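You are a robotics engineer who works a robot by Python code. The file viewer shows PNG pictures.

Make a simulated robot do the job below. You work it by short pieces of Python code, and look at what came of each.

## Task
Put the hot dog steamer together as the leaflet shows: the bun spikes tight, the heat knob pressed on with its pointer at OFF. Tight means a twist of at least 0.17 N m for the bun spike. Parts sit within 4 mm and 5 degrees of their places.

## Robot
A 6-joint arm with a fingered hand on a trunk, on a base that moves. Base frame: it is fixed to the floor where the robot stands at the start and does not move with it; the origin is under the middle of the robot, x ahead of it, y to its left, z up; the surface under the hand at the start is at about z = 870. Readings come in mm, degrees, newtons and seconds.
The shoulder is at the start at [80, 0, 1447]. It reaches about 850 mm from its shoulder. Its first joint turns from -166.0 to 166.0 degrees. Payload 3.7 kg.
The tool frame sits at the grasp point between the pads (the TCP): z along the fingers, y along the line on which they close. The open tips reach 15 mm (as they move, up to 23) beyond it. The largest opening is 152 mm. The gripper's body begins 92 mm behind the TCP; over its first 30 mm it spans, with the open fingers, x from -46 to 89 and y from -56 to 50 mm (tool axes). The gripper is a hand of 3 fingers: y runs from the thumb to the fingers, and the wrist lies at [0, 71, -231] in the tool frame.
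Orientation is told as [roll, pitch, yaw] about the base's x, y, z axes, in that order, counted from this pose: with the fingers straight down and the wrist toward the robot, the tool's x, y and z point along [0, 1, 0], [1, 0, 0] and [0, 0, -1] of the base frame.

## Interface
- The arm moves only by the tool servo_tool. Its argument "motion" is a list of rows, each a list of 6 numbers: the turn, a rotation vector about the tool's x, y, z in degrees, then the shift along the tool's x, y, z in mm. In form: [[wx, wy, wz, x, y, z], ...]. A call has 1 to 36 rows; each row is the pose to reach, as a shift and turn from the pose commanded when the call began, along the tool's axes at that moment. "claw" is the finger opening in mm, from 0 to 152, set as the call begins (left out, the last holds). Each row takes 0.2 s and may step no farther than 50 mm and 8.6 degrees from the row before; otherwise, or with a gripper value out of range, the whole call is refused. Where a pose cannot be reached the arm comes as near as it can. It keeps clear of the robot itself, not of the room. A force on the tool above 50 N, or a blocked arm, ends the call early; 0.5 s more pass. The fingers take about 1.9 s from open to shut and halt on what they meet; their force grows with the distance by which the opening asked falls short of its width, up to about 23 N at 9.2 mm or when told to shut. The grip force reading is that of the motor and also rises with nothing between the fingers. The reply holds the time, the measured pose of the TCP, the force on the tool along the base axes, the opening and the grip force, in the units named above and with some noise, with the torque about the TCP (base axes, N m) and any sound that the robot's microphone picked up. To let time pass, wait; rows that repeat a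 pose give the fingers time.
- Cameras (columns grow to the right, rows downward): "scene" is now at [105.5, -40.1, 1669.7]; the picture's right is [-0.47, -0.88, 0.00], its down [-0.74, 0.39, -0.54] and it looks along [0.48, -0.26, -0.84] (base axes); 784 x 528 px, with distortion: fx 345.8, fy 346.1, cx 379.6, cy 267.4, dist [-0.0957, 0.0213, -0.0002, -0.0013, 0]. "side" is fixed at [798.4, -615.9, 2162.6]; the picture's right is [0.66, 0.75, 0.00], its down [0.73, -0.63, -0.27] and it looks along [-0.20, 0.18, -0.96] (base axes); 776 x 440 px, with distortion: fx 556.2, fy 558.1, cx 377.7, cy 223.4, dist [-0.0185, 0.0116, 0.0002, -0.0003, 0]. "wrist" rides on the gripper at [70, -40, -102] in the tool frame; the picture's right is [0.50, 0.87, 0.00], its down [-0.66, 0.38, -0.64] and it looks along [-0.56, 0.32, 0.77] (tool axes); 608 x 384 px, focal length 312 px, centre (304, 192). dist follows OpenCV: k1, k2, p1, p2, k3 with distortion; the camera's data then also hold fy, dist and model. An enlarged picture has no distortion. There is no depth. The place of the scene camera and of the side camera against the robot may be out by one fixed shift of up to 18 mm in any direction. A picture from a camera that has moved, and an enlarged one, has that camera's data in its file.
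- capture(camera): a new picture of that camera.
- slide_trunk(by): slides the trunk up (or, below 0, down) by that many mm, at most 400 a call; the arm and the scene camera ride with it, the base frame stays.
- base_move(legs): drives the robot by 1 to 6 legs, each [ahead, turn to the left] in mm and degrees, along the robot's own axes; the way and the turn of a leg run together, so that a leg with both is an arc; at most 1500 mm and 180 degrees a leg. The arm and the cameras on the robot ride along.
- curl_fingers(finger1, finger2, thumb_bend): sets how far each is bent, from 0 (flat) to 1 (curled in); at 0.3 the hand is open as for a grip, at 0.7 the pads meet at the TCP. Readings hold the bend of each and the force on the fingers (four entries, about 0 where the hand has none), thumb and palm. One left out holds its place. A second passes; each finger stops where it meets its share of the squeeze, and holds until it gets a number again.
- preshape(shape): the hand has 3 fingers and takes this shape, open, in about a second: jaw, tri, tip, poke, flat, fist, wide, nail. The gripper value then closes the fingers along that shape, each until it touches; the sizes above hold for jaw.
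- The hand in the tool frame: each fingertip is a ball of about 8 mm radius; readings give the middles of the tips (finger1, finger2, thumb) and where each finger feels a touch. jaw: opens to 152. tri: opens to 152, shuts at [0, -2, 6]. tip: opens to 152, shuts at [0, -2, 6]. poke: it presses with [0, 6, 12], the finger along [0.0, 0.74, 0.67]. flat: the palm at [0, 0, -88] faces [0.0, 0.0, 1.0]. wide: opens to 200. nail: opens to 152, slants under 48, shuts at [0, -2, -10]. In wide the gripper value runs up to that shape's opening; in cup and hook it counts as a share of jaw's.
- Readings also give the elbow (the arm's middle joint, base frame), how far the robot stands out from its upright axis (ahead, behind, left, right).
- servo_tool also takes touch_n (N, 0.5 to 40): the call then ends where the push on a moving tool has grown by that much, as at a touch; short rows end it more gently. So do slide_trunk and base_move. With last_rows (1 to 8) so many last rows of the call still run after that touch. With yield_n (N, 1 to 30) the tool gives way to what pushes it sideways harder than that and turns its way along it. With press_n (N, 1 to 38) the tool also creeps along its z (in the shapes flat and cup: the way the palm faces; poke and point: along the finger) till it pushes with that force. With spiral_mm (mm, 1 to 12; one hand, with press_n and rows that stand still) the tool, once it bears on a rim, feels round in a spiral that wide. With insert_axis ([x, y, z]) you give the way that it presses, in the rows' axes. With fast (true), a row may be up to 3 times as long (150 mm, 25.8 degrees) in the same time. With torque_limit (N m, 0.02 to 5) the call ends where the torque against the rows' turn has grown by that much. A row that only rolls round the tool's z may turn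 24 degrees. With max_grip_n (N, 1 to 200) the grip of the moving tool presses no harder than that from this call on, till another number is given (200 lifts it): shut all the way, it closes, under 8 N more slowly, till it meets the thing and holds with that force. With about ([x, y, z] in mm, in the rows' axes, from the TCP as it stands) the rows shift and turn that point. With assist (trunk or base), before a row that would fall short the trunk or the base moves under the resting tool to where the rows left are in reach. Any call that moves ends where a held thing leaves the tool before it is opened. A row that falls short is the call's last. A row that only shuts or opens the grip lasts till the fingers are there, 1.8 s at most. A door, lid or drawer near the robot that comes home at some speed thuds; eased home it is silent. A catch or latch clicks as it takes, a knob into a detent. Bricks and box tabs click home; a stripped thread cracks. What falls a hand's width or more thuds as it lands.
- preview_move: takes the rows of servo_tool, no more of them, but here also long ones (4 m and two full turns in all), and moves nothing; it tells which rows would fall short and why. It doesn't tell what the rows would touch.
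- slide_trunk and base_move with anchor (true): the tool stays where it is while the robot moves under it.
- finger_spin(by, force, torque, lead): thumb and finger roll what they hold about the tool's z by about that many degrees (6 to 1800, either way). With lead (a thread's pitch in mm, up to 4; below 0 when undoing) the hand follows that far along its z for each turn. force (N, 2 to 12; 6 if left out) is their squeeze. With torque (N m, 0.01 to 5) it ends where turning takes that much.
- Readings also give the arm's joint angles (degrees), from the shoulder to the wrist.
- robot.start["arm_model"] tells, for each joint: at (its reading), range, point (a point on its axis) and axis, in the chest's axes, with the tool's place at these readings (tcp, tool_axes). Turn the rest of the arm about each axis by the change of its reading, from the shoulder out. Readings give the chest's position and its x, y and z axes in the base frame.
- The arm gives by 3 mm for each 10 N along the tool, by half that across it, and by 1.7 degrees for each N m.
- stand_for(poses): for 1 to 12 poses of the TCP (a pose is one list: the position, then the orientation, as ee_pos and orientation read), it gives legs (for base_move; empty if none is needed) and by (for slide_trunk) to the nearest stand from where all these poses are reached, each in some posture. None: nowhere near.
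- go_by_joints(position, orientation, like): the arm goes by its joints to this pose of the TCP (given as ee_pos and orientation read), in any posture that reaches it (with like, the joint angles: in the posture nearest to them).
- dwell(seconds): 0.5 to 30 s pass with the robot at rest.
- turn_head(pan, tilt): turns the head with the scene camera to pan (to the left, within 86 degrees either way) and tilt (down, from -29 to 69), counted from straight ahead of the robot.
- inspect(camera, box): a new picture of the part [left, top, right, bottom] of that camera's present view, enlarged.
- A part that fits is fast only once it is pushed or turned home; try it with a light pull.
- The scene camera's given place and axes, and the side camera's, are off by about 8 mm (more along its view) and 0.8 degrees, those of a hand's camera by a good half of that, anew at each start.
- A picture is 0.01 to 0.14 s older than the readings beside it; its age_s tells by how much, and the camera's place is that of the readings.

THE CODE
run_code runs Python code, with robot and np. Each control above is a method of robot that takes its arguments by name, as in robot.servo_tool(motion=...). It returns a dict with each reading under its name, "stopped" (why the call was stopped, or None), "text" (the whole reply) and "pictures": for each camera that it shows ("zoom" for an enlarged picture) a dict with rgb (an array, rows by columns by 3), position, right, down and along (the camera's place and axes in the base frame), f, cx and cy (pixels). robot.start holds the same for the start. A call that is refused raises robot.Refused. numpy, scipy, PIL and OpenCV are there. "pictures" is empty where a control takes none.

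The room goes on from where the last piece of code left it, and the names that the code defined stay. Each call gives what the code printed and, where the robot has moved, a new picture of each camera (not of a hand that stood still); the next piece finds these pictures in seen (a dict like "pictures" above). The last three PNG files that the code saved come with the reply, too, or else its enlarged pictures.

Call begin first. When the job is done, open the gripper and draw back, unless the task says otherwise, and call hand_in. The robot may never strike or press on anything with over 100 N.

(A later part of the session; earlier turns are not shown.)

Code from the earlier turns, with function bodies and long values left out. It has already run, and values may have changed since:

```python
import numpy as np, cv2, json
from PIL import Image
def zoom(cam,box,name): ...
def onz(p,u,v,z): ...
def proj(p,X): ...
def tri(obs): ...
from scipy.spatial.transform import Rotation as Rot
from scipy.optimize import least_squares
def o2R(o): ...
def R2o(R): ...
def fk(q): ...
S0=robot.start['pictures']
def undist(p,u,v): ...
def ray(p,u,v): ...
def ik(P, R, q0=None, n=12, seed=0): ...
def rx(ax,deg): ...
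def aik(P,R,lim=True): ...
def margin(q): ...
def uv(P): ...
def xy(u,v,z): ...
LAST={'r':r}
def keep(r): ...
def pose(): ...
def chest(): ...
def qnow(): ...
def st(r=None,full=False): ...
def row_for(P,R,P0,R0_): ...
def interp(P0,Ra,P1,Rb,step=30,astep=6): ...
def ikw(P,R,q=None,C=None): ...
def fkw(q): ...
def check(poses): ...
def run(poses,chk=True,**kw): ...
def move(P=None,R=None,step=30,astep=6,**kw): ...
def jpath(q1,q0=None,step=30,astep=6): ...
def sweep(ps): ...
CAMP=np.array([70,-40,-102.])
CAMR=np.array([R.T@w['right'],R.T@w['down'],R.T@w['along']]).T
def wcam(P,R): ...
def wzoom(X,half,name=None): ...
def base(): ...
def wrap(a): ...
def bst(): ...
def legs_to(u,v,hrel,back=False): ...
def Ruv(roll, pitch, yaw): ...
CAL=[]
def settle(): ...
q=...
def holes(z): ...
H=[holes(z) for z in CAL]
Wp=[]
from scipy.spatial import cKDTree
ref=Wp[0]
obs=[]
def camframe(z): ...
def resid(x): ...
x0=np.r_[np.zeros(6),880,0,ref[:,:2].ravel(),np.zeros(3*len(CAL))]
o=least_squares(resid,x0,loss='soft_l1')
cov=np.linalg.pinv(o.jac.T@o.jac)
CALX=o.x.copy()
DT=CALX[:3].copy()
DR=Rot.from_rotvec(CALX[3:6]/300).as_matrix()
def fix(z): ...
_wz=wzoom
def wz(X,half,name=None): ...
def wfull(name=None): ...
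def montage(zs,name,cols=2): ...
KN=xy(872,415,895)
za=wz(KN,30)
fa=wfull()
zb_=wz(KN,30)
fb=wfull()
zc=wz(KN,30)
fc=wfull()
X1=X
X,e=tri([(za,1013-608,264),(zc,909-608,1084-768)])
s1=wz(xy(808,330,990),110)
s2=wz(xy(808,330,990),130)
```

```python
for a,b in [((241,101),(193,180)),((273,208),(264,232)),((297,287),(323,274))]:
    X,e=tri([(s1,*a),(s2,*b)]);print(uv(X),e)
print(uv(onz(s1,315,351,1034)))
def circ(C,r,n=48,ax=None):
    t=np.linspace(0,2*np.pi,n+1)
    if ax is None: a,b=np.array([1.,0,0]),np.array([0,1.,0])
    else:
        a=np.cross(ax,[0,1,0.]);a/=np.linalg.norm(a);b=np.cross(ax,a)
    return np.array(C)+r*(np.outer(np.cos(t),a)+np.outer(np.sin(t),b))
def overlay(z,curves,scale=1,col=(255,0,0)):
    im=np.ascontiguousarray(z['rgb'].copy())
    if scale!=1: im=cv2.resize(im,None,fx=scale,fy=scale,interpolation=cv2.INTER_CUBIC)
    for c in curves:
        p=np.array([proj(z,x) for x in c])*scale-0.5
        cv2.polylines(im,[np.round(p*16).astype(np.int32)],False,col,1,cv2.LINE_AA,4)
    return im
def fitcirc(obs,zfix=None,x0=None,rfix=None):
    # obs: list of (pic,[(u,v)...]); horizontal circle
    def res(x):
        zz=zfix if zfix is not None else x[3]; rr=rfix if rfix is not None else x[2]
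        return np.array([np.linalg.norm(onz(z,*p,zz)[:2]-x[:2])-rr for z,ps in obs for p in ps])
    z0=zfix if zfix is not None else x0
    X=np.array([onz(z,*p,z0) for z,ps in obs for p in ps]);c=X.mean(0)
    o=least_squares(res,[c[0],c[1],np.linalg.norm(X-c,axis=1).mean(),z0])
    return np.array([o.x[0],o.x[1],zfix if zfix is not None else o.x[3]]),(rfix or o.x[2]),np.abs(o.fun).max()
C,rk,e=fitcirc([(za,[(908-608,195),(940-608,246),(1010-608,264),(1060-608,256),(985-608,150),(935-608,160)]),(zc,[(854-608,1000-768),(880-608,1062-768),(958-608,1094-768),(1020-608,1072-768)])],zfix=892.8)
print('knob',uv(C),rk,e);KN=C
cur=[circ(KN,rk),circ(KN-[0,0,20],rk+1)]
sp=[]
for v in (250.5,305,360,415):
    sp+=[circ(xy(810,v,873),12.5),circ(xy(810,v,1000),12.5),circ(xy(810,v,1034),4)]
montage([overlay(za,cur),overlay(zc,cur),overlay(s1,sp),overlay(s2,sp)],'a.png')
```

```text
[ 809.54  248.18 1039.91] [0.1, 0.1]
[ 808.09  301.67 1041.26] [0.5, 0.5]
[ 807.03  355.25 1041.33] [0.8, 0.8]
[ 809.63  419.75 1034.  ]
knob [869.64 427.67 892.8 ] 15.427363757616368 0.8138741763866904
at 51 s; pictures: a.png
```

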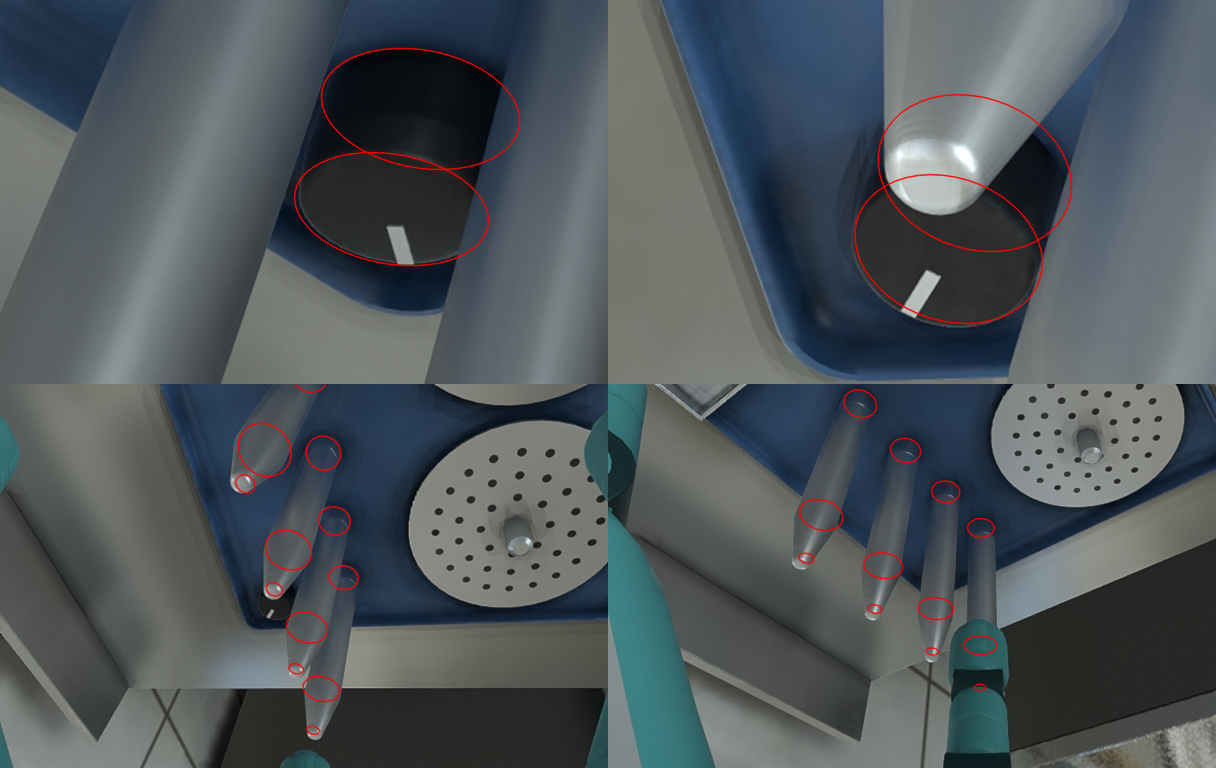

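```python
def hold(n=1,**kw):
    return keep(robot.servo_tool(motion=[[0,0,0,0,0,0]]*n,**kw))
def hand_pics():
    P,R=pose();s=proj(seen['side'],P+[0,0,40]);
    a=robot.inspect(camera='side',box=[int(s[0]-70),max(0,int(s[1]-45)),int(s[0]+70),max(0,int(s[1]-45))+90])['pictures']['zoom']
    return [wfull()['rgb'],cv2.resize(a['rgb'],(608,384))]
st(move(xy(620,200,1120),Ruv(0,0,150)))
ims=[]
for shp,g in [('jaw',40),('tip',40),('nail',30)]:
    keep(robot.preshape(shape=shp));r=hold(claw=g);r=settle();print(shp,r['finger_gap'],r['fingertips'],r['bend'])
    ims+=hand_pics()
montage(ims,'a.png')
```

```text
t 52.9 stop None | P [650.6, -30.2, 1121.8] uv [620.  199.6] o [0.4, 0.1, 129.9] F [0.5, -0.3, -0.9] T [-0.03, 0.01, 0.01] gap 152.1 gf 0.0 ff [0.1, 0.1, 0.0, 0.1, 0.1, 0.0]
   extra {"joints allow a turn about the tool's z of": [70.0, 0.0]}
jaw 40.1 [[24.1, 14.3, 6.9], [-23.7, 13.2, 6.0], [0.4, -28.6, 5.7]] [0.6, 0.6, 0.59]
tip 40.3 [[23.6, 13.2, 5.6], [-23.6, 14.0, 5.8], [-1.0, -28.0, 6.6]] [0.6, 0.6, 0.59]
nail 30.3 [[19.7, 11.1, -10.2], [-20.0, 10.7, -10.1], [-0.4, -23.5, -8.8]] [0.68, 0.68, 0.54]
at 65 s; pictures: scene, wrist, side, a.png
```

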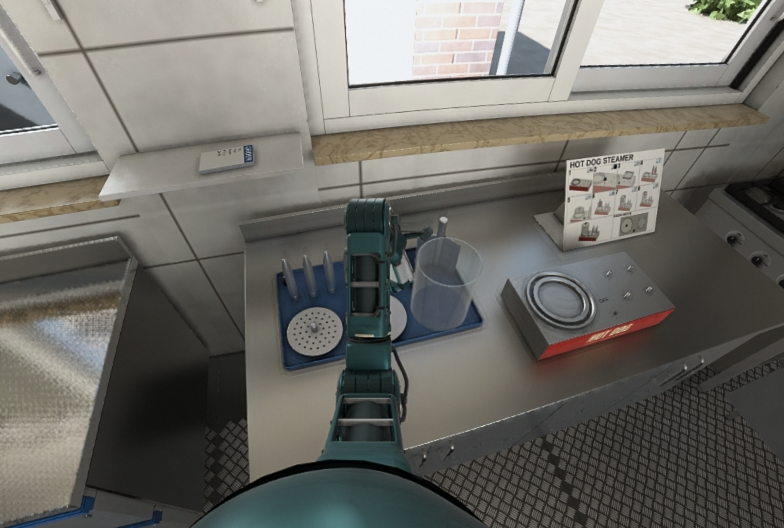

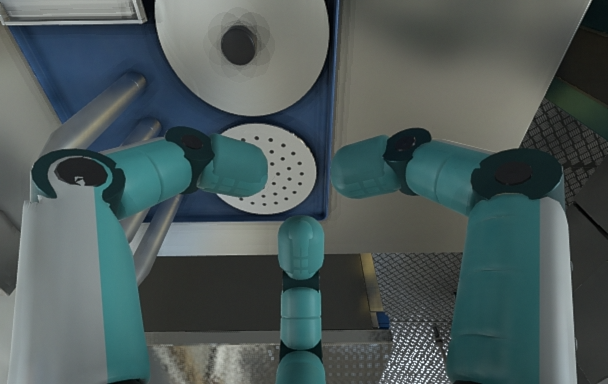

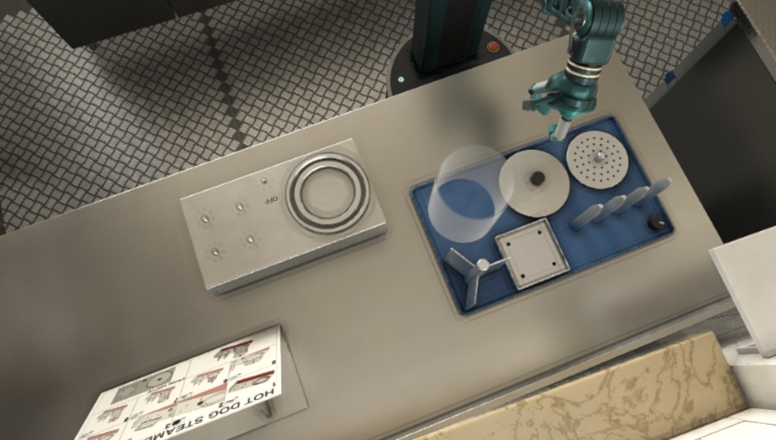

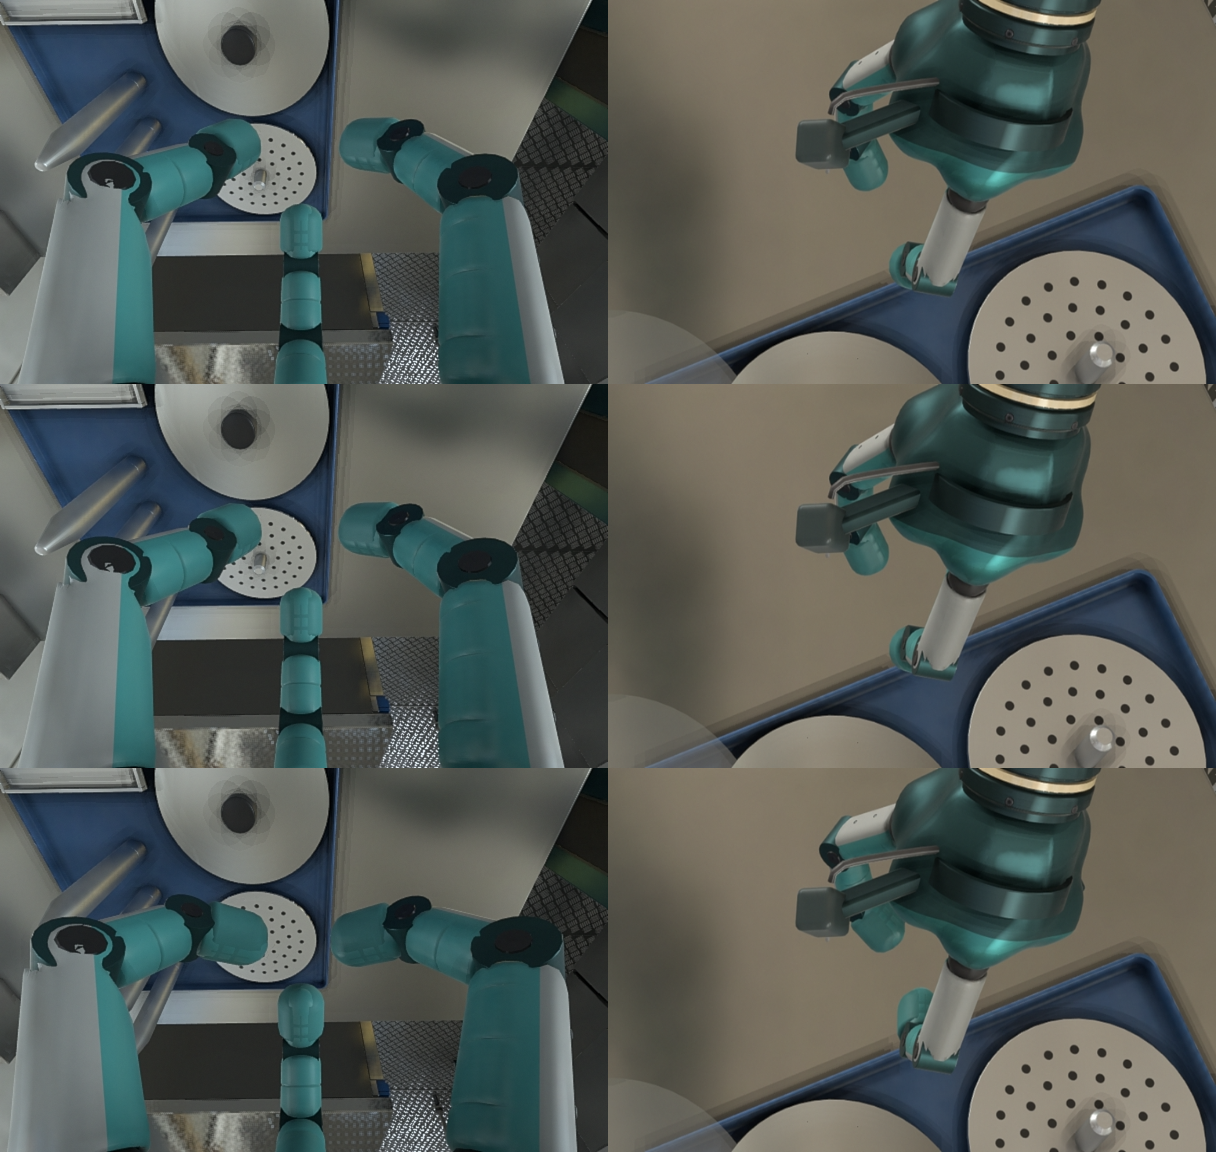

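```python
TC=dict(position=CAMP+CAMR@DT,right=(CAMR@DR)[:,0],down=(CAMR@DR)[:,1],along=(CAMR@DR)[:,2],f=311.8,cx=304.,cy=192.)
def onx(u,v,x):
    o,d=ray(TC,u,v);return o+d*(x-o[0])/d[0]
print('jaw40 distal joint',onx(215,150,7),'mid joint',onx(110,175,9),'outer',onx(65,185,0),'tip',onx(240,140,0))
print('nail30 distal',onx(190,912-768,7),'mid',onx(80,938-768,9))
print('open distal',onx(70,90,7),'mid',onx(45,170,9))
for tp in [[24.1, 14.3, 6.9], [-23.7, 13.2, 6.0], [0.4, -28.6, 5.7]]: print(proj(TC,tp))
keep(robot.preshape(shape='tip'));hold(claw=45)
st(keep(robot.turn_head(pan=-50,tilt=60)))
sc2=robot.capture(camera='scene')['pictures']['scene'];Image.fromarray(sc2['rgb']).save('a.png')
```

```text
jaw40 distal joint [  7.   -37.52  -9.24] mid joint [  9.   -58.71 -40.25] outer [  0.   -68.16 -40.39] tip [  0.   -29.18  14.92]
nail30 distal [  7.   -45.71 -11.93] mid [  9.   -64.6  -42.16]
open distal [  7.   -82.55 -11.27] mid [  9.   -69.95 -45.83]
[357.02 151.62]
[298.3  222.44]
[238.21 151.48]
t 69.6 stop None | P [651.0, -30.1, 1121.8] uv [620.3 199.8] o [0.3, 0.0, 129.6] F [-1.0, 0.2, 0.0] T [-0.03, 0.0, 0.0] gap 43.4 gf 0.2 ff [0.1, 0.0, 0.0, 0.0, 0.1, 0.0]
at 70 s; pictures: scene, wrist, side, a.png
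```

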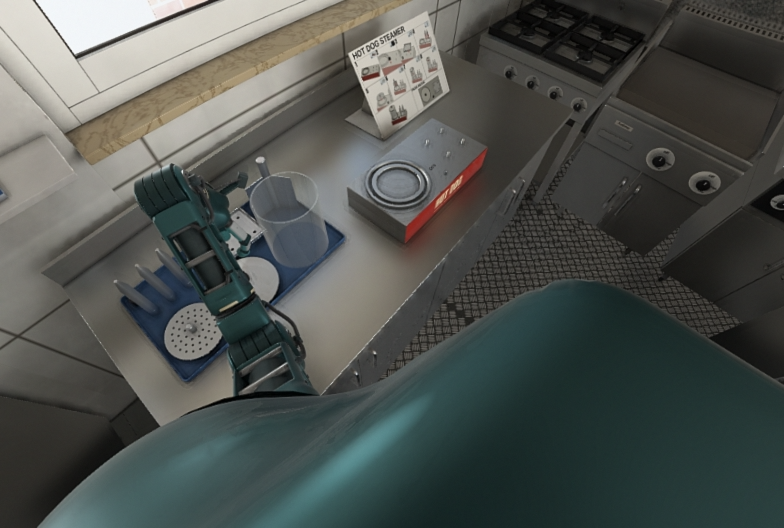

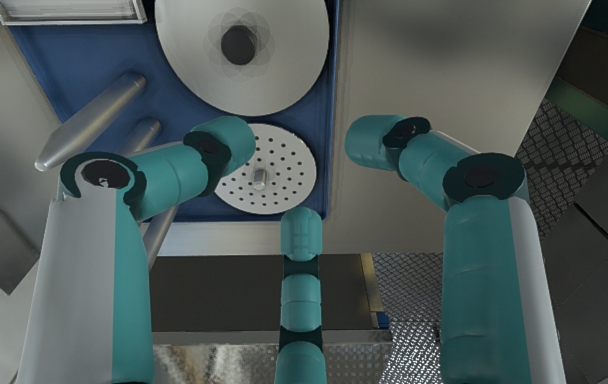

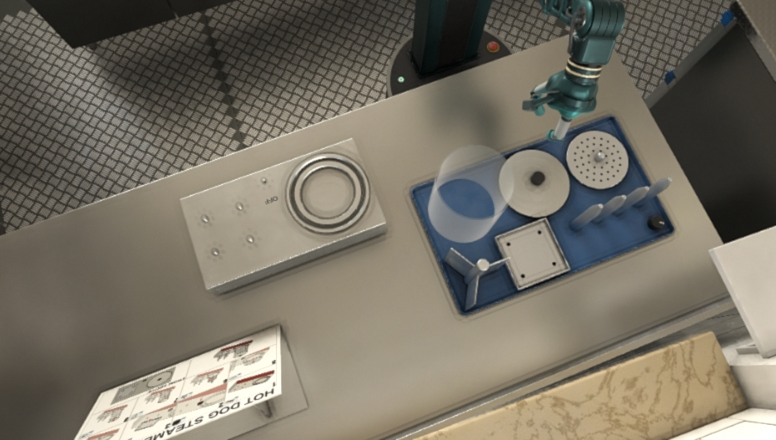

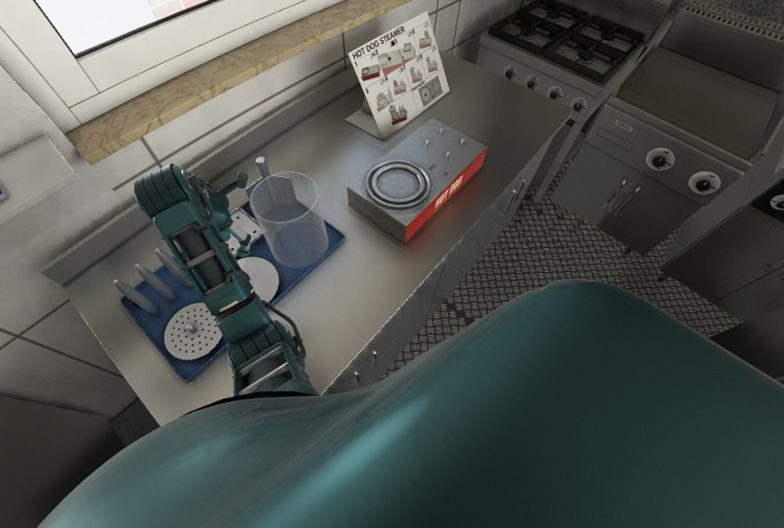

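```python
print(uv(sc2['position']),uv(S0['scene']['position']))
for p in [(390,362),(440,307),(500,238)]: print([uv(onz(sc2,*p,z))[:2] for z in (0,100,200)])
for p in [(330,384),(450,256),(570,117)]: print('edge',uv(onz(sc2,*p,870)))
print('plate',uv(onz(sc2,192,330,885.6)))
z1=zoom('scene',[330,250,490,400],'a.png')
```

```text
[ 137.24  277.11 1690.6 ] [ 112.86   -0.61 1669.7 ]
[array([386.81, -86.43]), array([372.05, -64.93]), array([357.29, -43.43])]
[array([ 375.8 , -484.21]), array([ 361.69, -439.18]), array([ 347.58, -394.14])]
[array([  365.82, -1085.74]), array([  352.3 , -1005.12]), array([ 338.78, -924.51])]
edge [329.43 231.59 870.  ]
edge [ 323.47 -236.23  870.  ]
edge [  332.89 -1075.52   870.  ]
plate [676.09 372.2  885.6 ]
at 70 s; pictures: a.png
```

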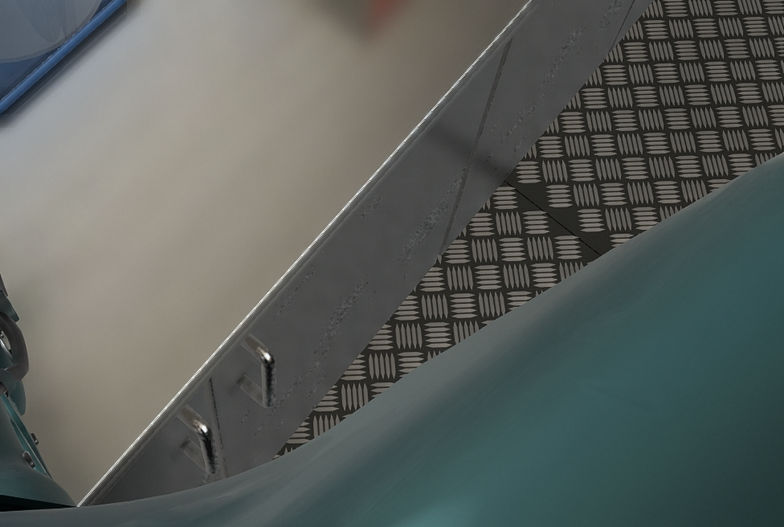

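```python
keep(robot.turn_head(pan=-15,tilt=50))
st(keep(robot.base_move(legs=[[16,0]])));bst()
st(move(xy(740,350,1100),Ruv(0,0,155)))
st(keep(robot.slide_trunk(by=-130,anchor=True)));bst()
SP=[xy(807,411,1041),xy(807.5,356,1041),xy(808.3,302,1041),xy(809.5,248.3,1041)]
for p in (0,-2,-4,-6):
    for yaw in (150,155,160,165):
        print(p,yaw,[None if (q:=ikw(s+[0,0,35],Ruv(0,p,yaw))) is None else q.round()[[2,4,5]] for s in SP])
```

```text
t 72.4 stop None | P [667.7, -35.8, 1120.4] uv [638.  200.3] o [0.4, -0.2, 129.5] F [0.0, -0.3, 0.9] T [0.05, -0.02, 0.01] gap 43.4 gf 0.1 ff [0.0, 0.1, 0.0, 0.1, 0.1, 0.0]
base uv [ 71.8 338.2] head rel 1.1 chest z 1472.5 q [  14.6   33.5   97.4  -10.6  -92.1 -168. ]
t 74.3 stop None | P [814.9, 69.4, 1102.2] uv [739.  350.4] o [0.1, 0.5, 134.5] F [0.7, 0.3, 0.4] T [0.0, 0.0, -0.01] gap 43.4 gf 0.0 ff [0.0, 0.0, 0.0, 0.1, 0.0, 0.1]
   extra {"joints allow a turn about the tool's z of": [60.0, -10.0]}
t 76.8 stop None | P [815.2, 68.2, 1103.8] uv [739.7 349.4] o [0.1, 0.6, 134.5] F [0.0, 0.2, 0.5] T [-0.04, -0.03, -0.01] gap 43.4 gf 0.0 ff [0.0, 0.0, 0.0, 0.0, 0.1, 0.0]
base uv [ 69.9 338. ] head rel 1.1 chest z 1342.5 q [  -3.5   57.1   74.3  -18.7  -94.5 -158.3]
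0 150 [None, array([  30.,  -71., -144.]), array([  32.,  -70., -149.]), array([  27.,  -66., -153.])]
0 155 [array([  26.,  -68., -143.]), array([  34.,  -71., -150.]), array([  35.,  -70., -155.]), array([  30.,  -66., -160.])]
0 160 [array([  31.,  -69., -150.]), array([  37.,  -71., -156.]), array([  38.,  -70., -161.]), array([  33.,  -66., -166.])]
0 165 [array([  34.,  -69., -156.]), array([  39.,  -71., -162.]), array([  39.,  -70., -167.]), array([  34.,  -66., -172.])]
-2 150 [array([  32.,  -72., -138.]), array([  39.,  -73., -145.]), array([  40.,  -72., -150.]), array([  37.,  -69., -154.])]
-2 155 [array([  36.,  -71., -144.]), array([  41.,  -73., -151.]), array([  42.,  -71., -156.]), array([  39.,  -68., -160.])]
-2 160 [array([  39.,  -71., -150.]), array([  44.,  -72., -156.]), array([  44.,  -71., -161.]), array([  40.,  -68., -166.])]
-2 165 [array([  41.,  -71., -156.]), array([  45.,  -72., -162.]), array([  45.,  -71., -167.]), array([  41.,  -68., -172.])]
-4 150 [array([  39.,  -73., -139.]), array([  45.,  -74., -145.]), array([  46.,  -73., -150.]), array([  43.,  -70., -155.])]
-4 155 [array([  42.,  -73., -145.]), array([  47.,  -73., -151.]), array([  48.,  -72., -156.]), array([  45.,  -69., -160.])]
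-4 160 [array([  45.,  -72., -151.]), array([  49.,  -73., -156.]), array([  49.,  -72., -161.]), array([  46.,  -69., -166.])]
-4 165 [array([  47.,  -72., -156.]), array([  50.,  -72., -162.]), array([  50.,  -71., -167.]), array([  47.,  -69., -172.])]
-6 150 [array([  45.,  -74., -140.]), array([  50.,  -75., -146.]), array([  51.,  -73., -150.]), array([  48.,  -71., -155.])]
-6 155 [array([  48.,  -73., -145.]), array([  52.,  -74., -151.]), array([  52.,  -73., -156.]), array([  50.,  -70., -161.])]
-6 160 [array([  50.,  -73., -151.]), array([  53.,  -73., -156.]), array([  54.,  -72., -161.]), array([  51.,  -69., -166.])]
-6 165 [array([  51.,  -72., -156.]), array([  55.,  -72., -162.]), array([  55.,  -71., -167.]), array([  51.,  -69., -172.])]
at 77 s; pictures: scene, wrist, side
```

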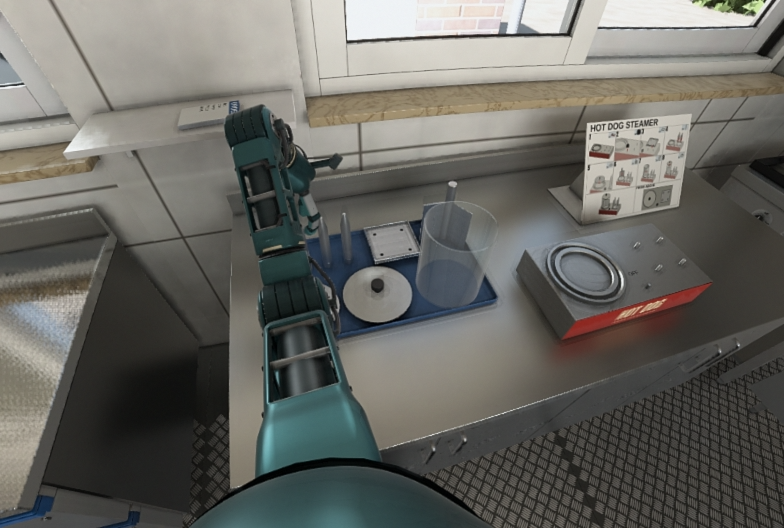

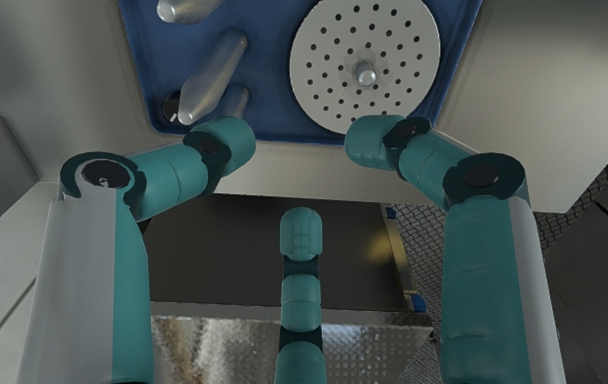

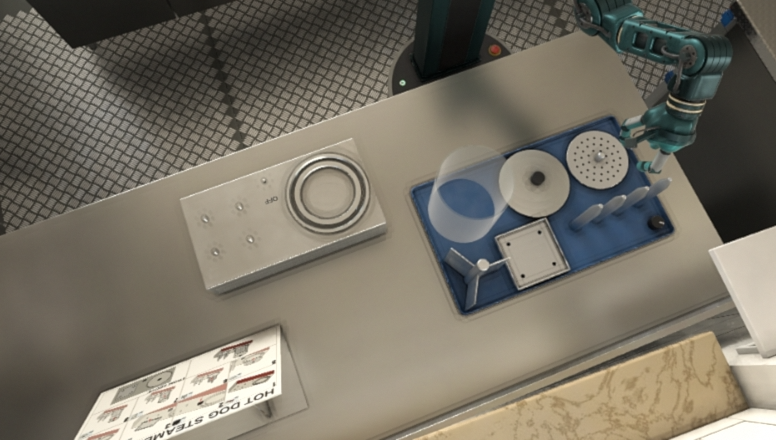

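```python
def avg(n=3):
    rs=[robot.dwell(seconds=0.5) for _ in range(n)]
    r=dict(rs[-1])
    r['ee_pos']=list(np.mean([x['ee_pos'] for x in rs],0).round(2))
    r['orientation']=list(R2o(Rot.from_matrix([o2R(x['orientation']) for x in rs]).mean().as_matrix()).round(2))
    r['chest position']=list(np.mean([x['chest position'] for x in rs],0))
    r['mean force']=list(np.mean([x['mean force'] for x in rs],0).round(2))
    r['wrist_force']=r['mean force']
    r['wrist_torque']=list(np.mean([x['wrist_torque'] for x in rs],0).round(3))
    r['fingertips']=np.mean([x['fingertips'] for x in rs],0).round(1).tolist()
    for k in ('ee_pos','orientation','mean force','wrist_force','wrist_torque'): r[k]=[float(a) for a in r[k]]
    return keep(r)
def goto(P,R=None,tol=0.6,**kw):
    R=pose()[1] if R is None else R
    r=move(P,R,**kw)
    if r['stopped']: return r
    for i in range(3):
        avg();P0,Ra=pose()
        if np.linalg.norm(P0-P)<tol and np.degrees(Rot.from_matrix(Ra.T@R).magnitude())<0.3: break
        if i<2: r=move(P,R)
    return LAST['r']
def wz(X,half,name=None):
    # camera pose from the averaged tool pose
    z=_wz(X,half,name);P,R=pose();c=wcam(P,R)
    for k in ('position','right','down','along'): z[k]=c[k]
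    return fix(z)
def wfull(name=None):
    z=dict(robot.capture(camera='wrist')['pictures']['wrist']);P,R=pose();c=wcam(P,R)
    for k in ('position','right','down','along'): z[k]=c[k]
    z['P'],z['R']=P,R
    if name: Image.fromarray(z['rgb']).save(name)
    return fix(z)
def spike_curves(top,ax=None):
    a=np.array([0,0,1.]) if ax is None else ax
    return [circ(top,3.5,ax=ax),circ(top-38*a,12.5,ax=ax),circ(top-168*a,12.5,ax=ax)]
RS=Ruv(0,0,158)
st(goto(SP[0]+[0,0,40],RS))
z=wz(SP[0]-[0,0,50],70)
f=wfull()
montage([overlay(z,spike_curves(SP[0])+spike_curves(SP[1])),overlay(f,spike_curves(SP[0])+spike_curves(SP[1]))],'a.png')
```

```text
t 83.6 stop None | P [899.8, 103.03, 1080.53] uv [806.7 411.6] o [0.0, 0.1, 137.5] F [0.03, 0.24, 0.01] T [-0.003, 0.02, 0.0] gap 43.4 gf 0.0 ff [0.1, 0.1, 0.0, 0.1, 0.0, 0.1]
   extra {'mean force': [0.03, 0.24, 0.01]}
at 84 s; pictures: scene, wrist, side, a.png
```

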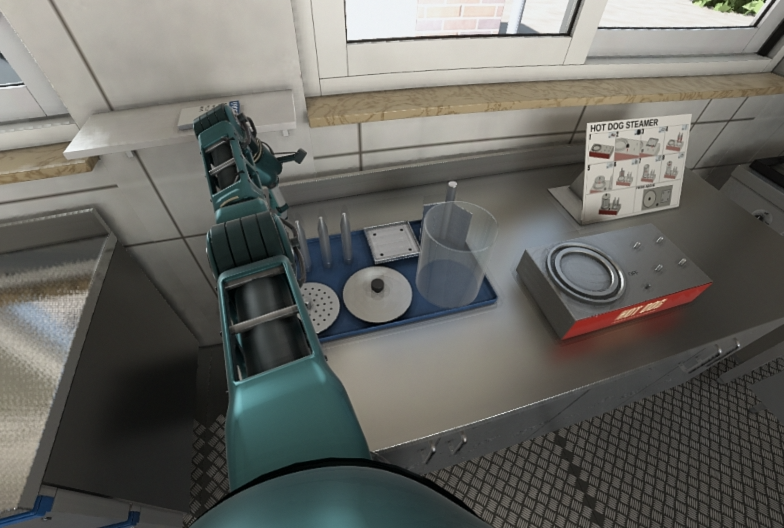

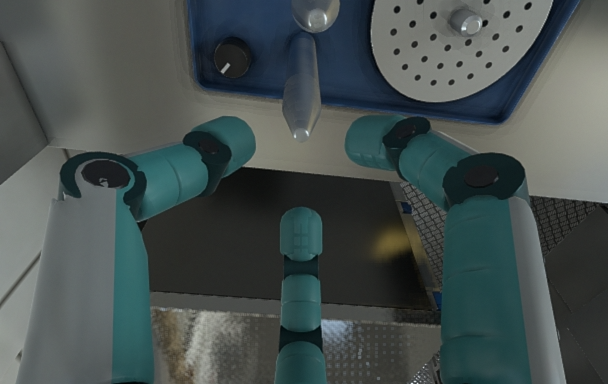

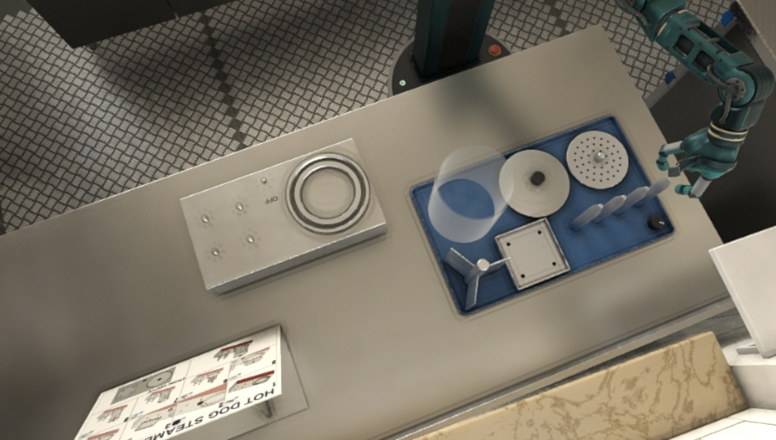

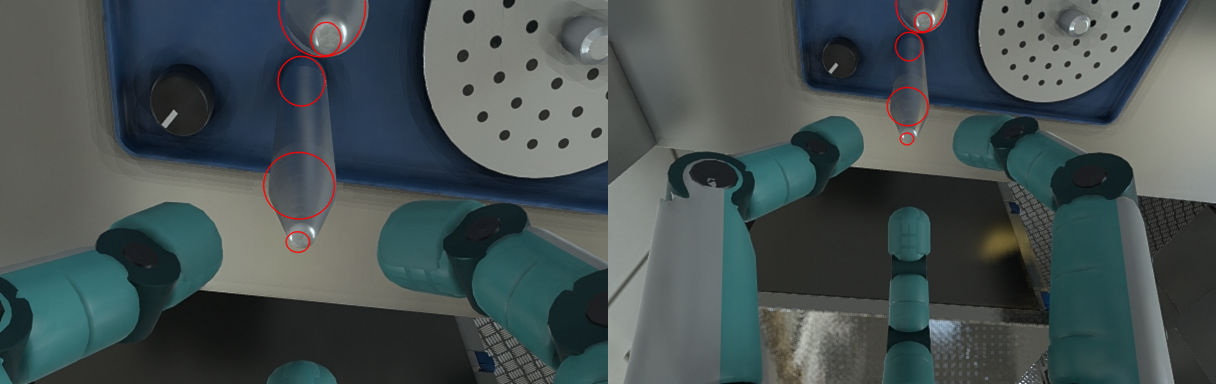

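```python
zk1=wz(KN,25)
print(uv(onz(z,301,239,1041)),uv(onz(z,328,37,1041)))
SP[0]=onz(z,301,239,1041);SP[1]=onz(z,328,37,1041)
st(goto(SP[0]+[0,0,40],RS))
st(keep(robot.slide_trunk(by=-100,touch_n=3)))
avg();st()
f1=wfull()
r=hold(claw=0,max_grip_n=15);st(r);avg();st();print(LAST['r']['fingertips'])
f2=wfull()
montage([f1,f2,zk1],'a.png')
```

```text
[ 806.23  409.8  1041.  ] [ 807.1   355.48 1041.  ]
t 89.6 stop None | P [899.2, 100.1, 1081.43] uv [807.2 408.7] o [0.0, -0.4, 137.5] F [0.1, -0.17, -0.19] T [0.03, -0.01, -0.01] gap 43.4 gf 0.0 ff [0.0, 0.0, 0.0, 0.0, 0.0, 0.0]
   extra {'mean force': [0.1, -0.17, -0.19]}
t 96.4 stop None | P [899.3, 101.5, 982.0] uv [806.8 410. ] o [0.0, -0.4, 137.5] F [0.2, -0.1, 0.8] T [0.02, -0.01, 0.01] gap 43.4 gf 0.2 ff [0.0, 0.1, 0.1, 0.0, 0.0, 0.1]
t 97.9 stop None | P [899.2, 101.5, 981.93] uv [806.7 410. ] o [0.0, -0.4, 137.5] F [-0.01, -0.22, -0.1] T [-0.013, -0.003, -0.01] gap 43.4 gf 0.1 ff [0.0, 0.0, 0.1, 0.1, 0.1, 0.0]
   extra {'mean force': [-0.01, -0.22, -0.1]}
t 99.2 stop None | P [899.4, 101.5, 981.5] uv [806.9 410. ] o [0.0, -0.4, 137.5] F [0.2, 0.4, 0.6] T [0.0, -0.01, -0.01] gap 17.2 gf 10.6 ff [7.0, 8.7, 0.0, 0.0, 8.0, 0.0]
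   extra {'mean force': [0.14, -0.02, 0.01], 'touch': [[10.2, 5.5, 6.2], [-12.2, 6.7, 7.2], [-1.1, -11.4, 5.7]], "joints allow a turn about the tool's z of": [10.0, -20.0]}
t 100.8 stop None | P [899.2, 101.5, 980.7] uv [806.7 410. ] o [0.0, -0.4, 137.5] F [0.11, 0.2, 0.21] T [0.013, -0.007, 0.0] gap 17.6 gf 10.6 ff [8.8, 10.4, 0.0, 0.0, 9.9, 0.0]
   extra {'mean force': [0.11, 0.2, 0.21], 'touch': [[10.2, 5.9, 5.7], [-12.1, 6.7, 6.0], [-0.7, -10.8, 6.2]]}
[[15.5, 8.4, 5.8], [-17.3, 9.6, 5.9], [0.1, -17.4, 6.3]]
at 101 s; pictures: scene, wrist, side, a.png
```

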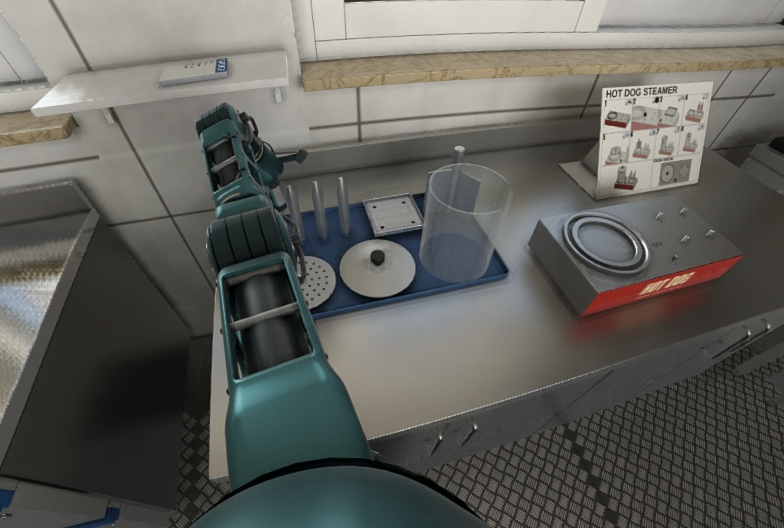

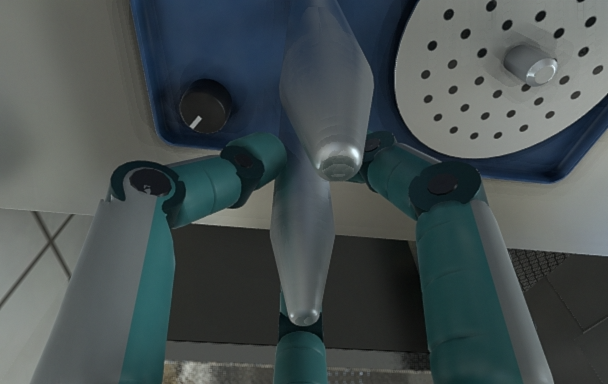

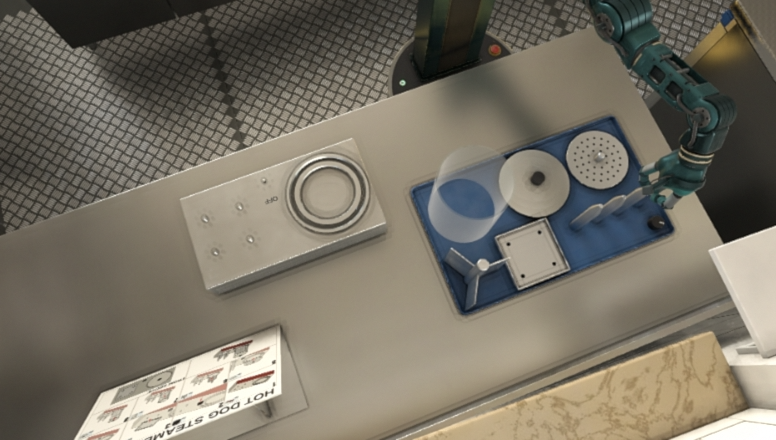

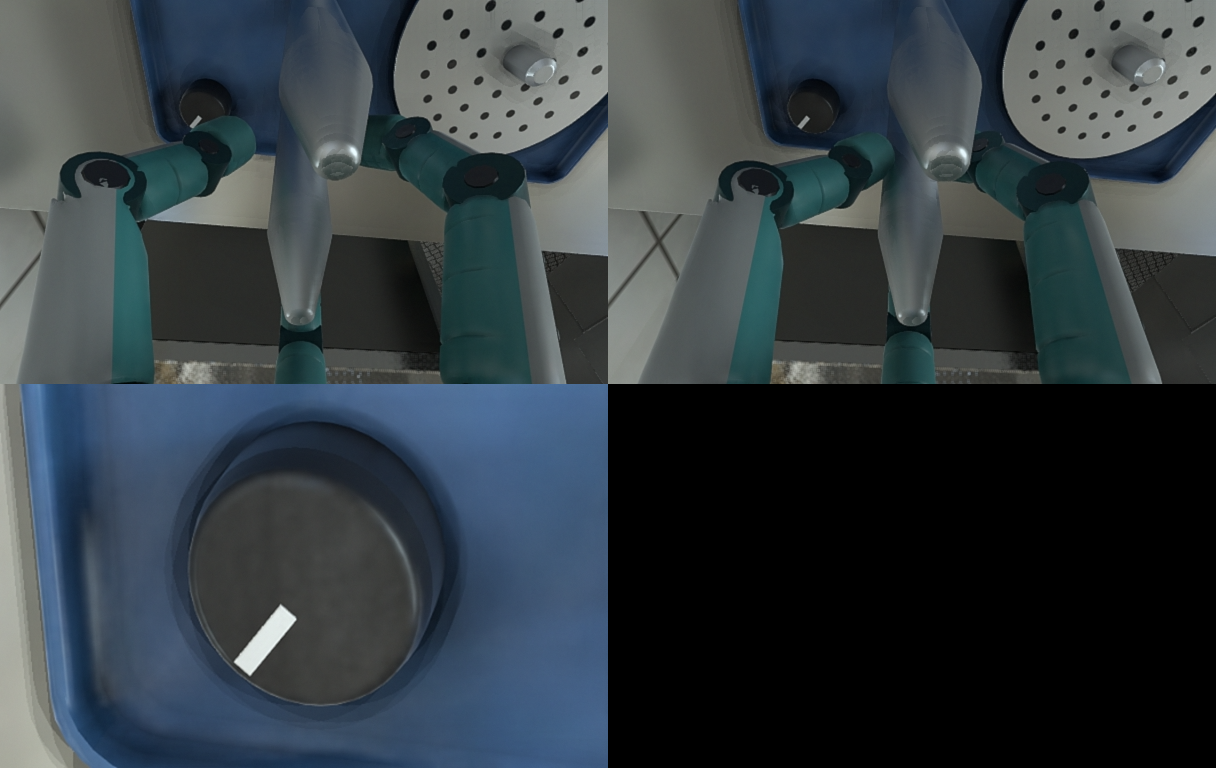

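```python
st(keep(robot.slide_trunk(by=20)));avg();st()
st(keep(robot.slide_trunk(by=205)));avg();st();bst()
P,R=pose()
def held_curves(top_t,ax_t=np.array([0,0,-1.])):
    P,R=pose();return spike_curves(P+R@top_t,R@ax_t)
f=wfull();z=wz(P-[0,0,30],75)
top_t=np.array([-0.8,0.6,-60.])
montage([overlay(f,held_curves(top_t)),overlay(z,held_curves(top_t))],'a.png')
```

```text
t 101.7 stop None | P [899.9, 100.6, 1000.3] uv [807.7 409.4] o [0.0, -0.4, 137.6] F [0.6, -1.0, -2.0] T [-0.02, 0.05, 0.01] gap 17.9 gf 14.8 ff [12.7, 14.9, 0.0, 0.1, 13.2, 0.1]
   extra {'touch': [[10.2, 5.8, 6.0], [-13.0, 7.4, 6.0], [-0.7, -9.7, 6.0]]}
t 103.2 stop None | P [899.6, 100.8, 1000.27] uv [807.3 409.5] o [0.0, -0.4, 137.6] F [-0.05, 0.2, -1.66] T [0.017, 0.01, 0.013] gap 18.0 gf 14.8 ff [13.0, 15.2, 0.0, 0.0, 13.5, 0.0]
   extra {'mean force': [-0.05, 0.2, -1.66], 'touch': [[9.7, 6.3, 5.4], [-12.4, 7.5, 5.5], [-0.9, -10.0, 5.9]]}
t 107.0 stop None | P [900.0, 101.4, 1206.0] uv [807.5 410.2] o [0.0, -0.4, 137.5] F [-0.9, -0.2, -2.2] T [-0.01, -0.01, 0.02] gap 17.7 gf 14.9 ff [13.0, 15.3, 0.0, 0.0, 12.7, 0.0]
   extra {'touch': [[10.1, 6.4, 5.5], [-11.8, 6.7, 6.0], [-0.3, -10.4, 6.3]]}
t 108.5 stop None | P [899.67, 100.43, 1206.03] uv [807.5 409.1] o [0.0, -0.4, 137.6] F [-0.05, 0.06, -1.77] T [0.023, 0.007, -0.017] gap 17.8 gf 15.0 ff [13.2, 15.6, 0.0, 0.0, 12.9, 0.0]
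   extra {'mean force': [-0.05, 0.06, -1.77], 'touch': [[10.6, 6.5, 5.3], [-11.7, 6.9, 6.1], [-0.3, -9.4, 6.9]]}
base uv [ 70.1 337.7] head rel 1.1 chest z 1462.5999999999997 q [  -8.2   74.7   29.6  -20.5  -70.2 -147.8]
at 109 s; pictures: scene, wrist, side, a.png
```

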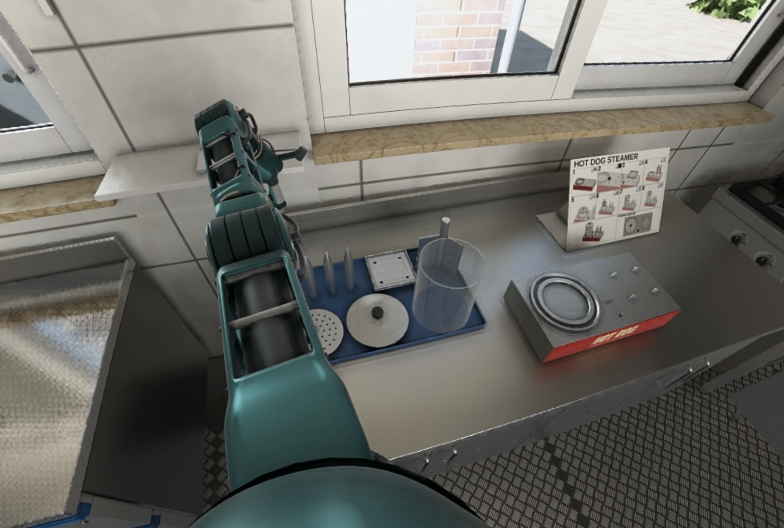

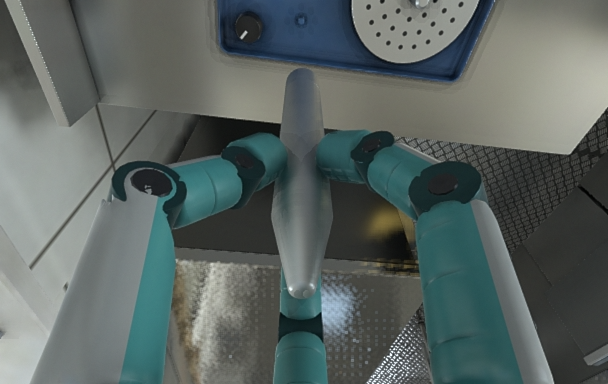

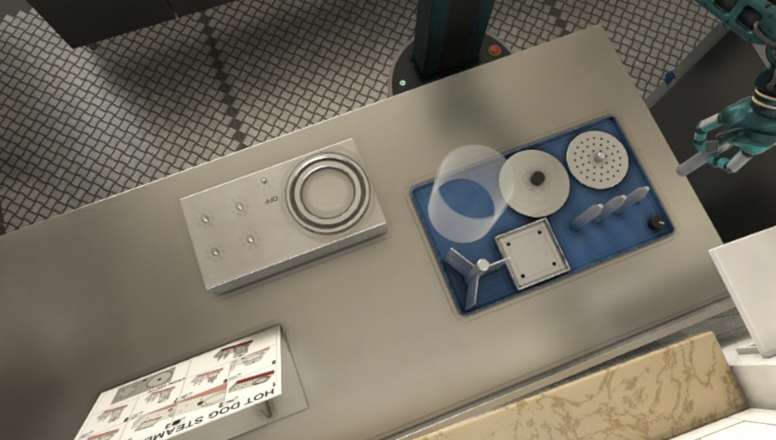

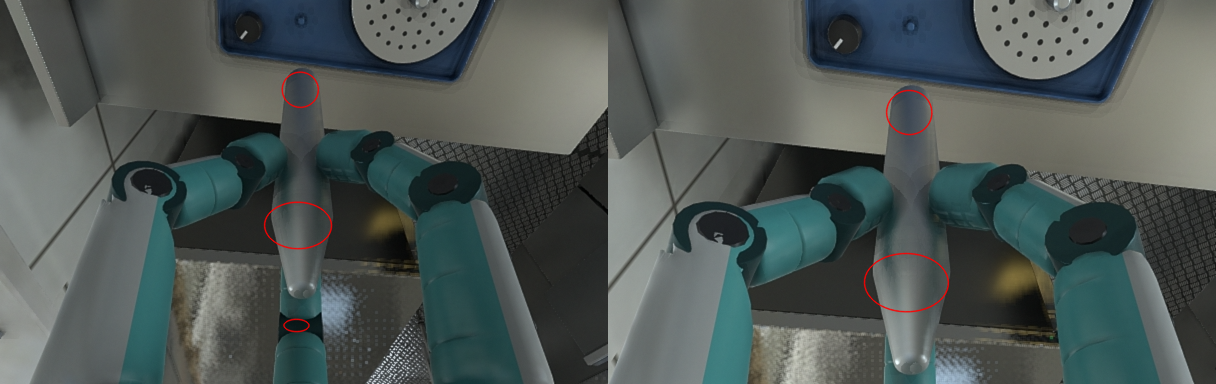

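```python
za1=wz(P+[0,0,45],25)
keep(robot.dwell(seconds=5))
za2=wz(P+[0,0,45],25)
zp=wz(xy(807,410,878),25)
zf=wz(P-[0,0,115],25)
montage([za1,za2,zp,zf],'a.png')
s=proj(seen['side'],P-[0,0,60]);zs=zoom('side',[660,120,776,190],'b.png')
```

```text
at 114 s; pictures: scene, wrist, side, a.png, b.png
```

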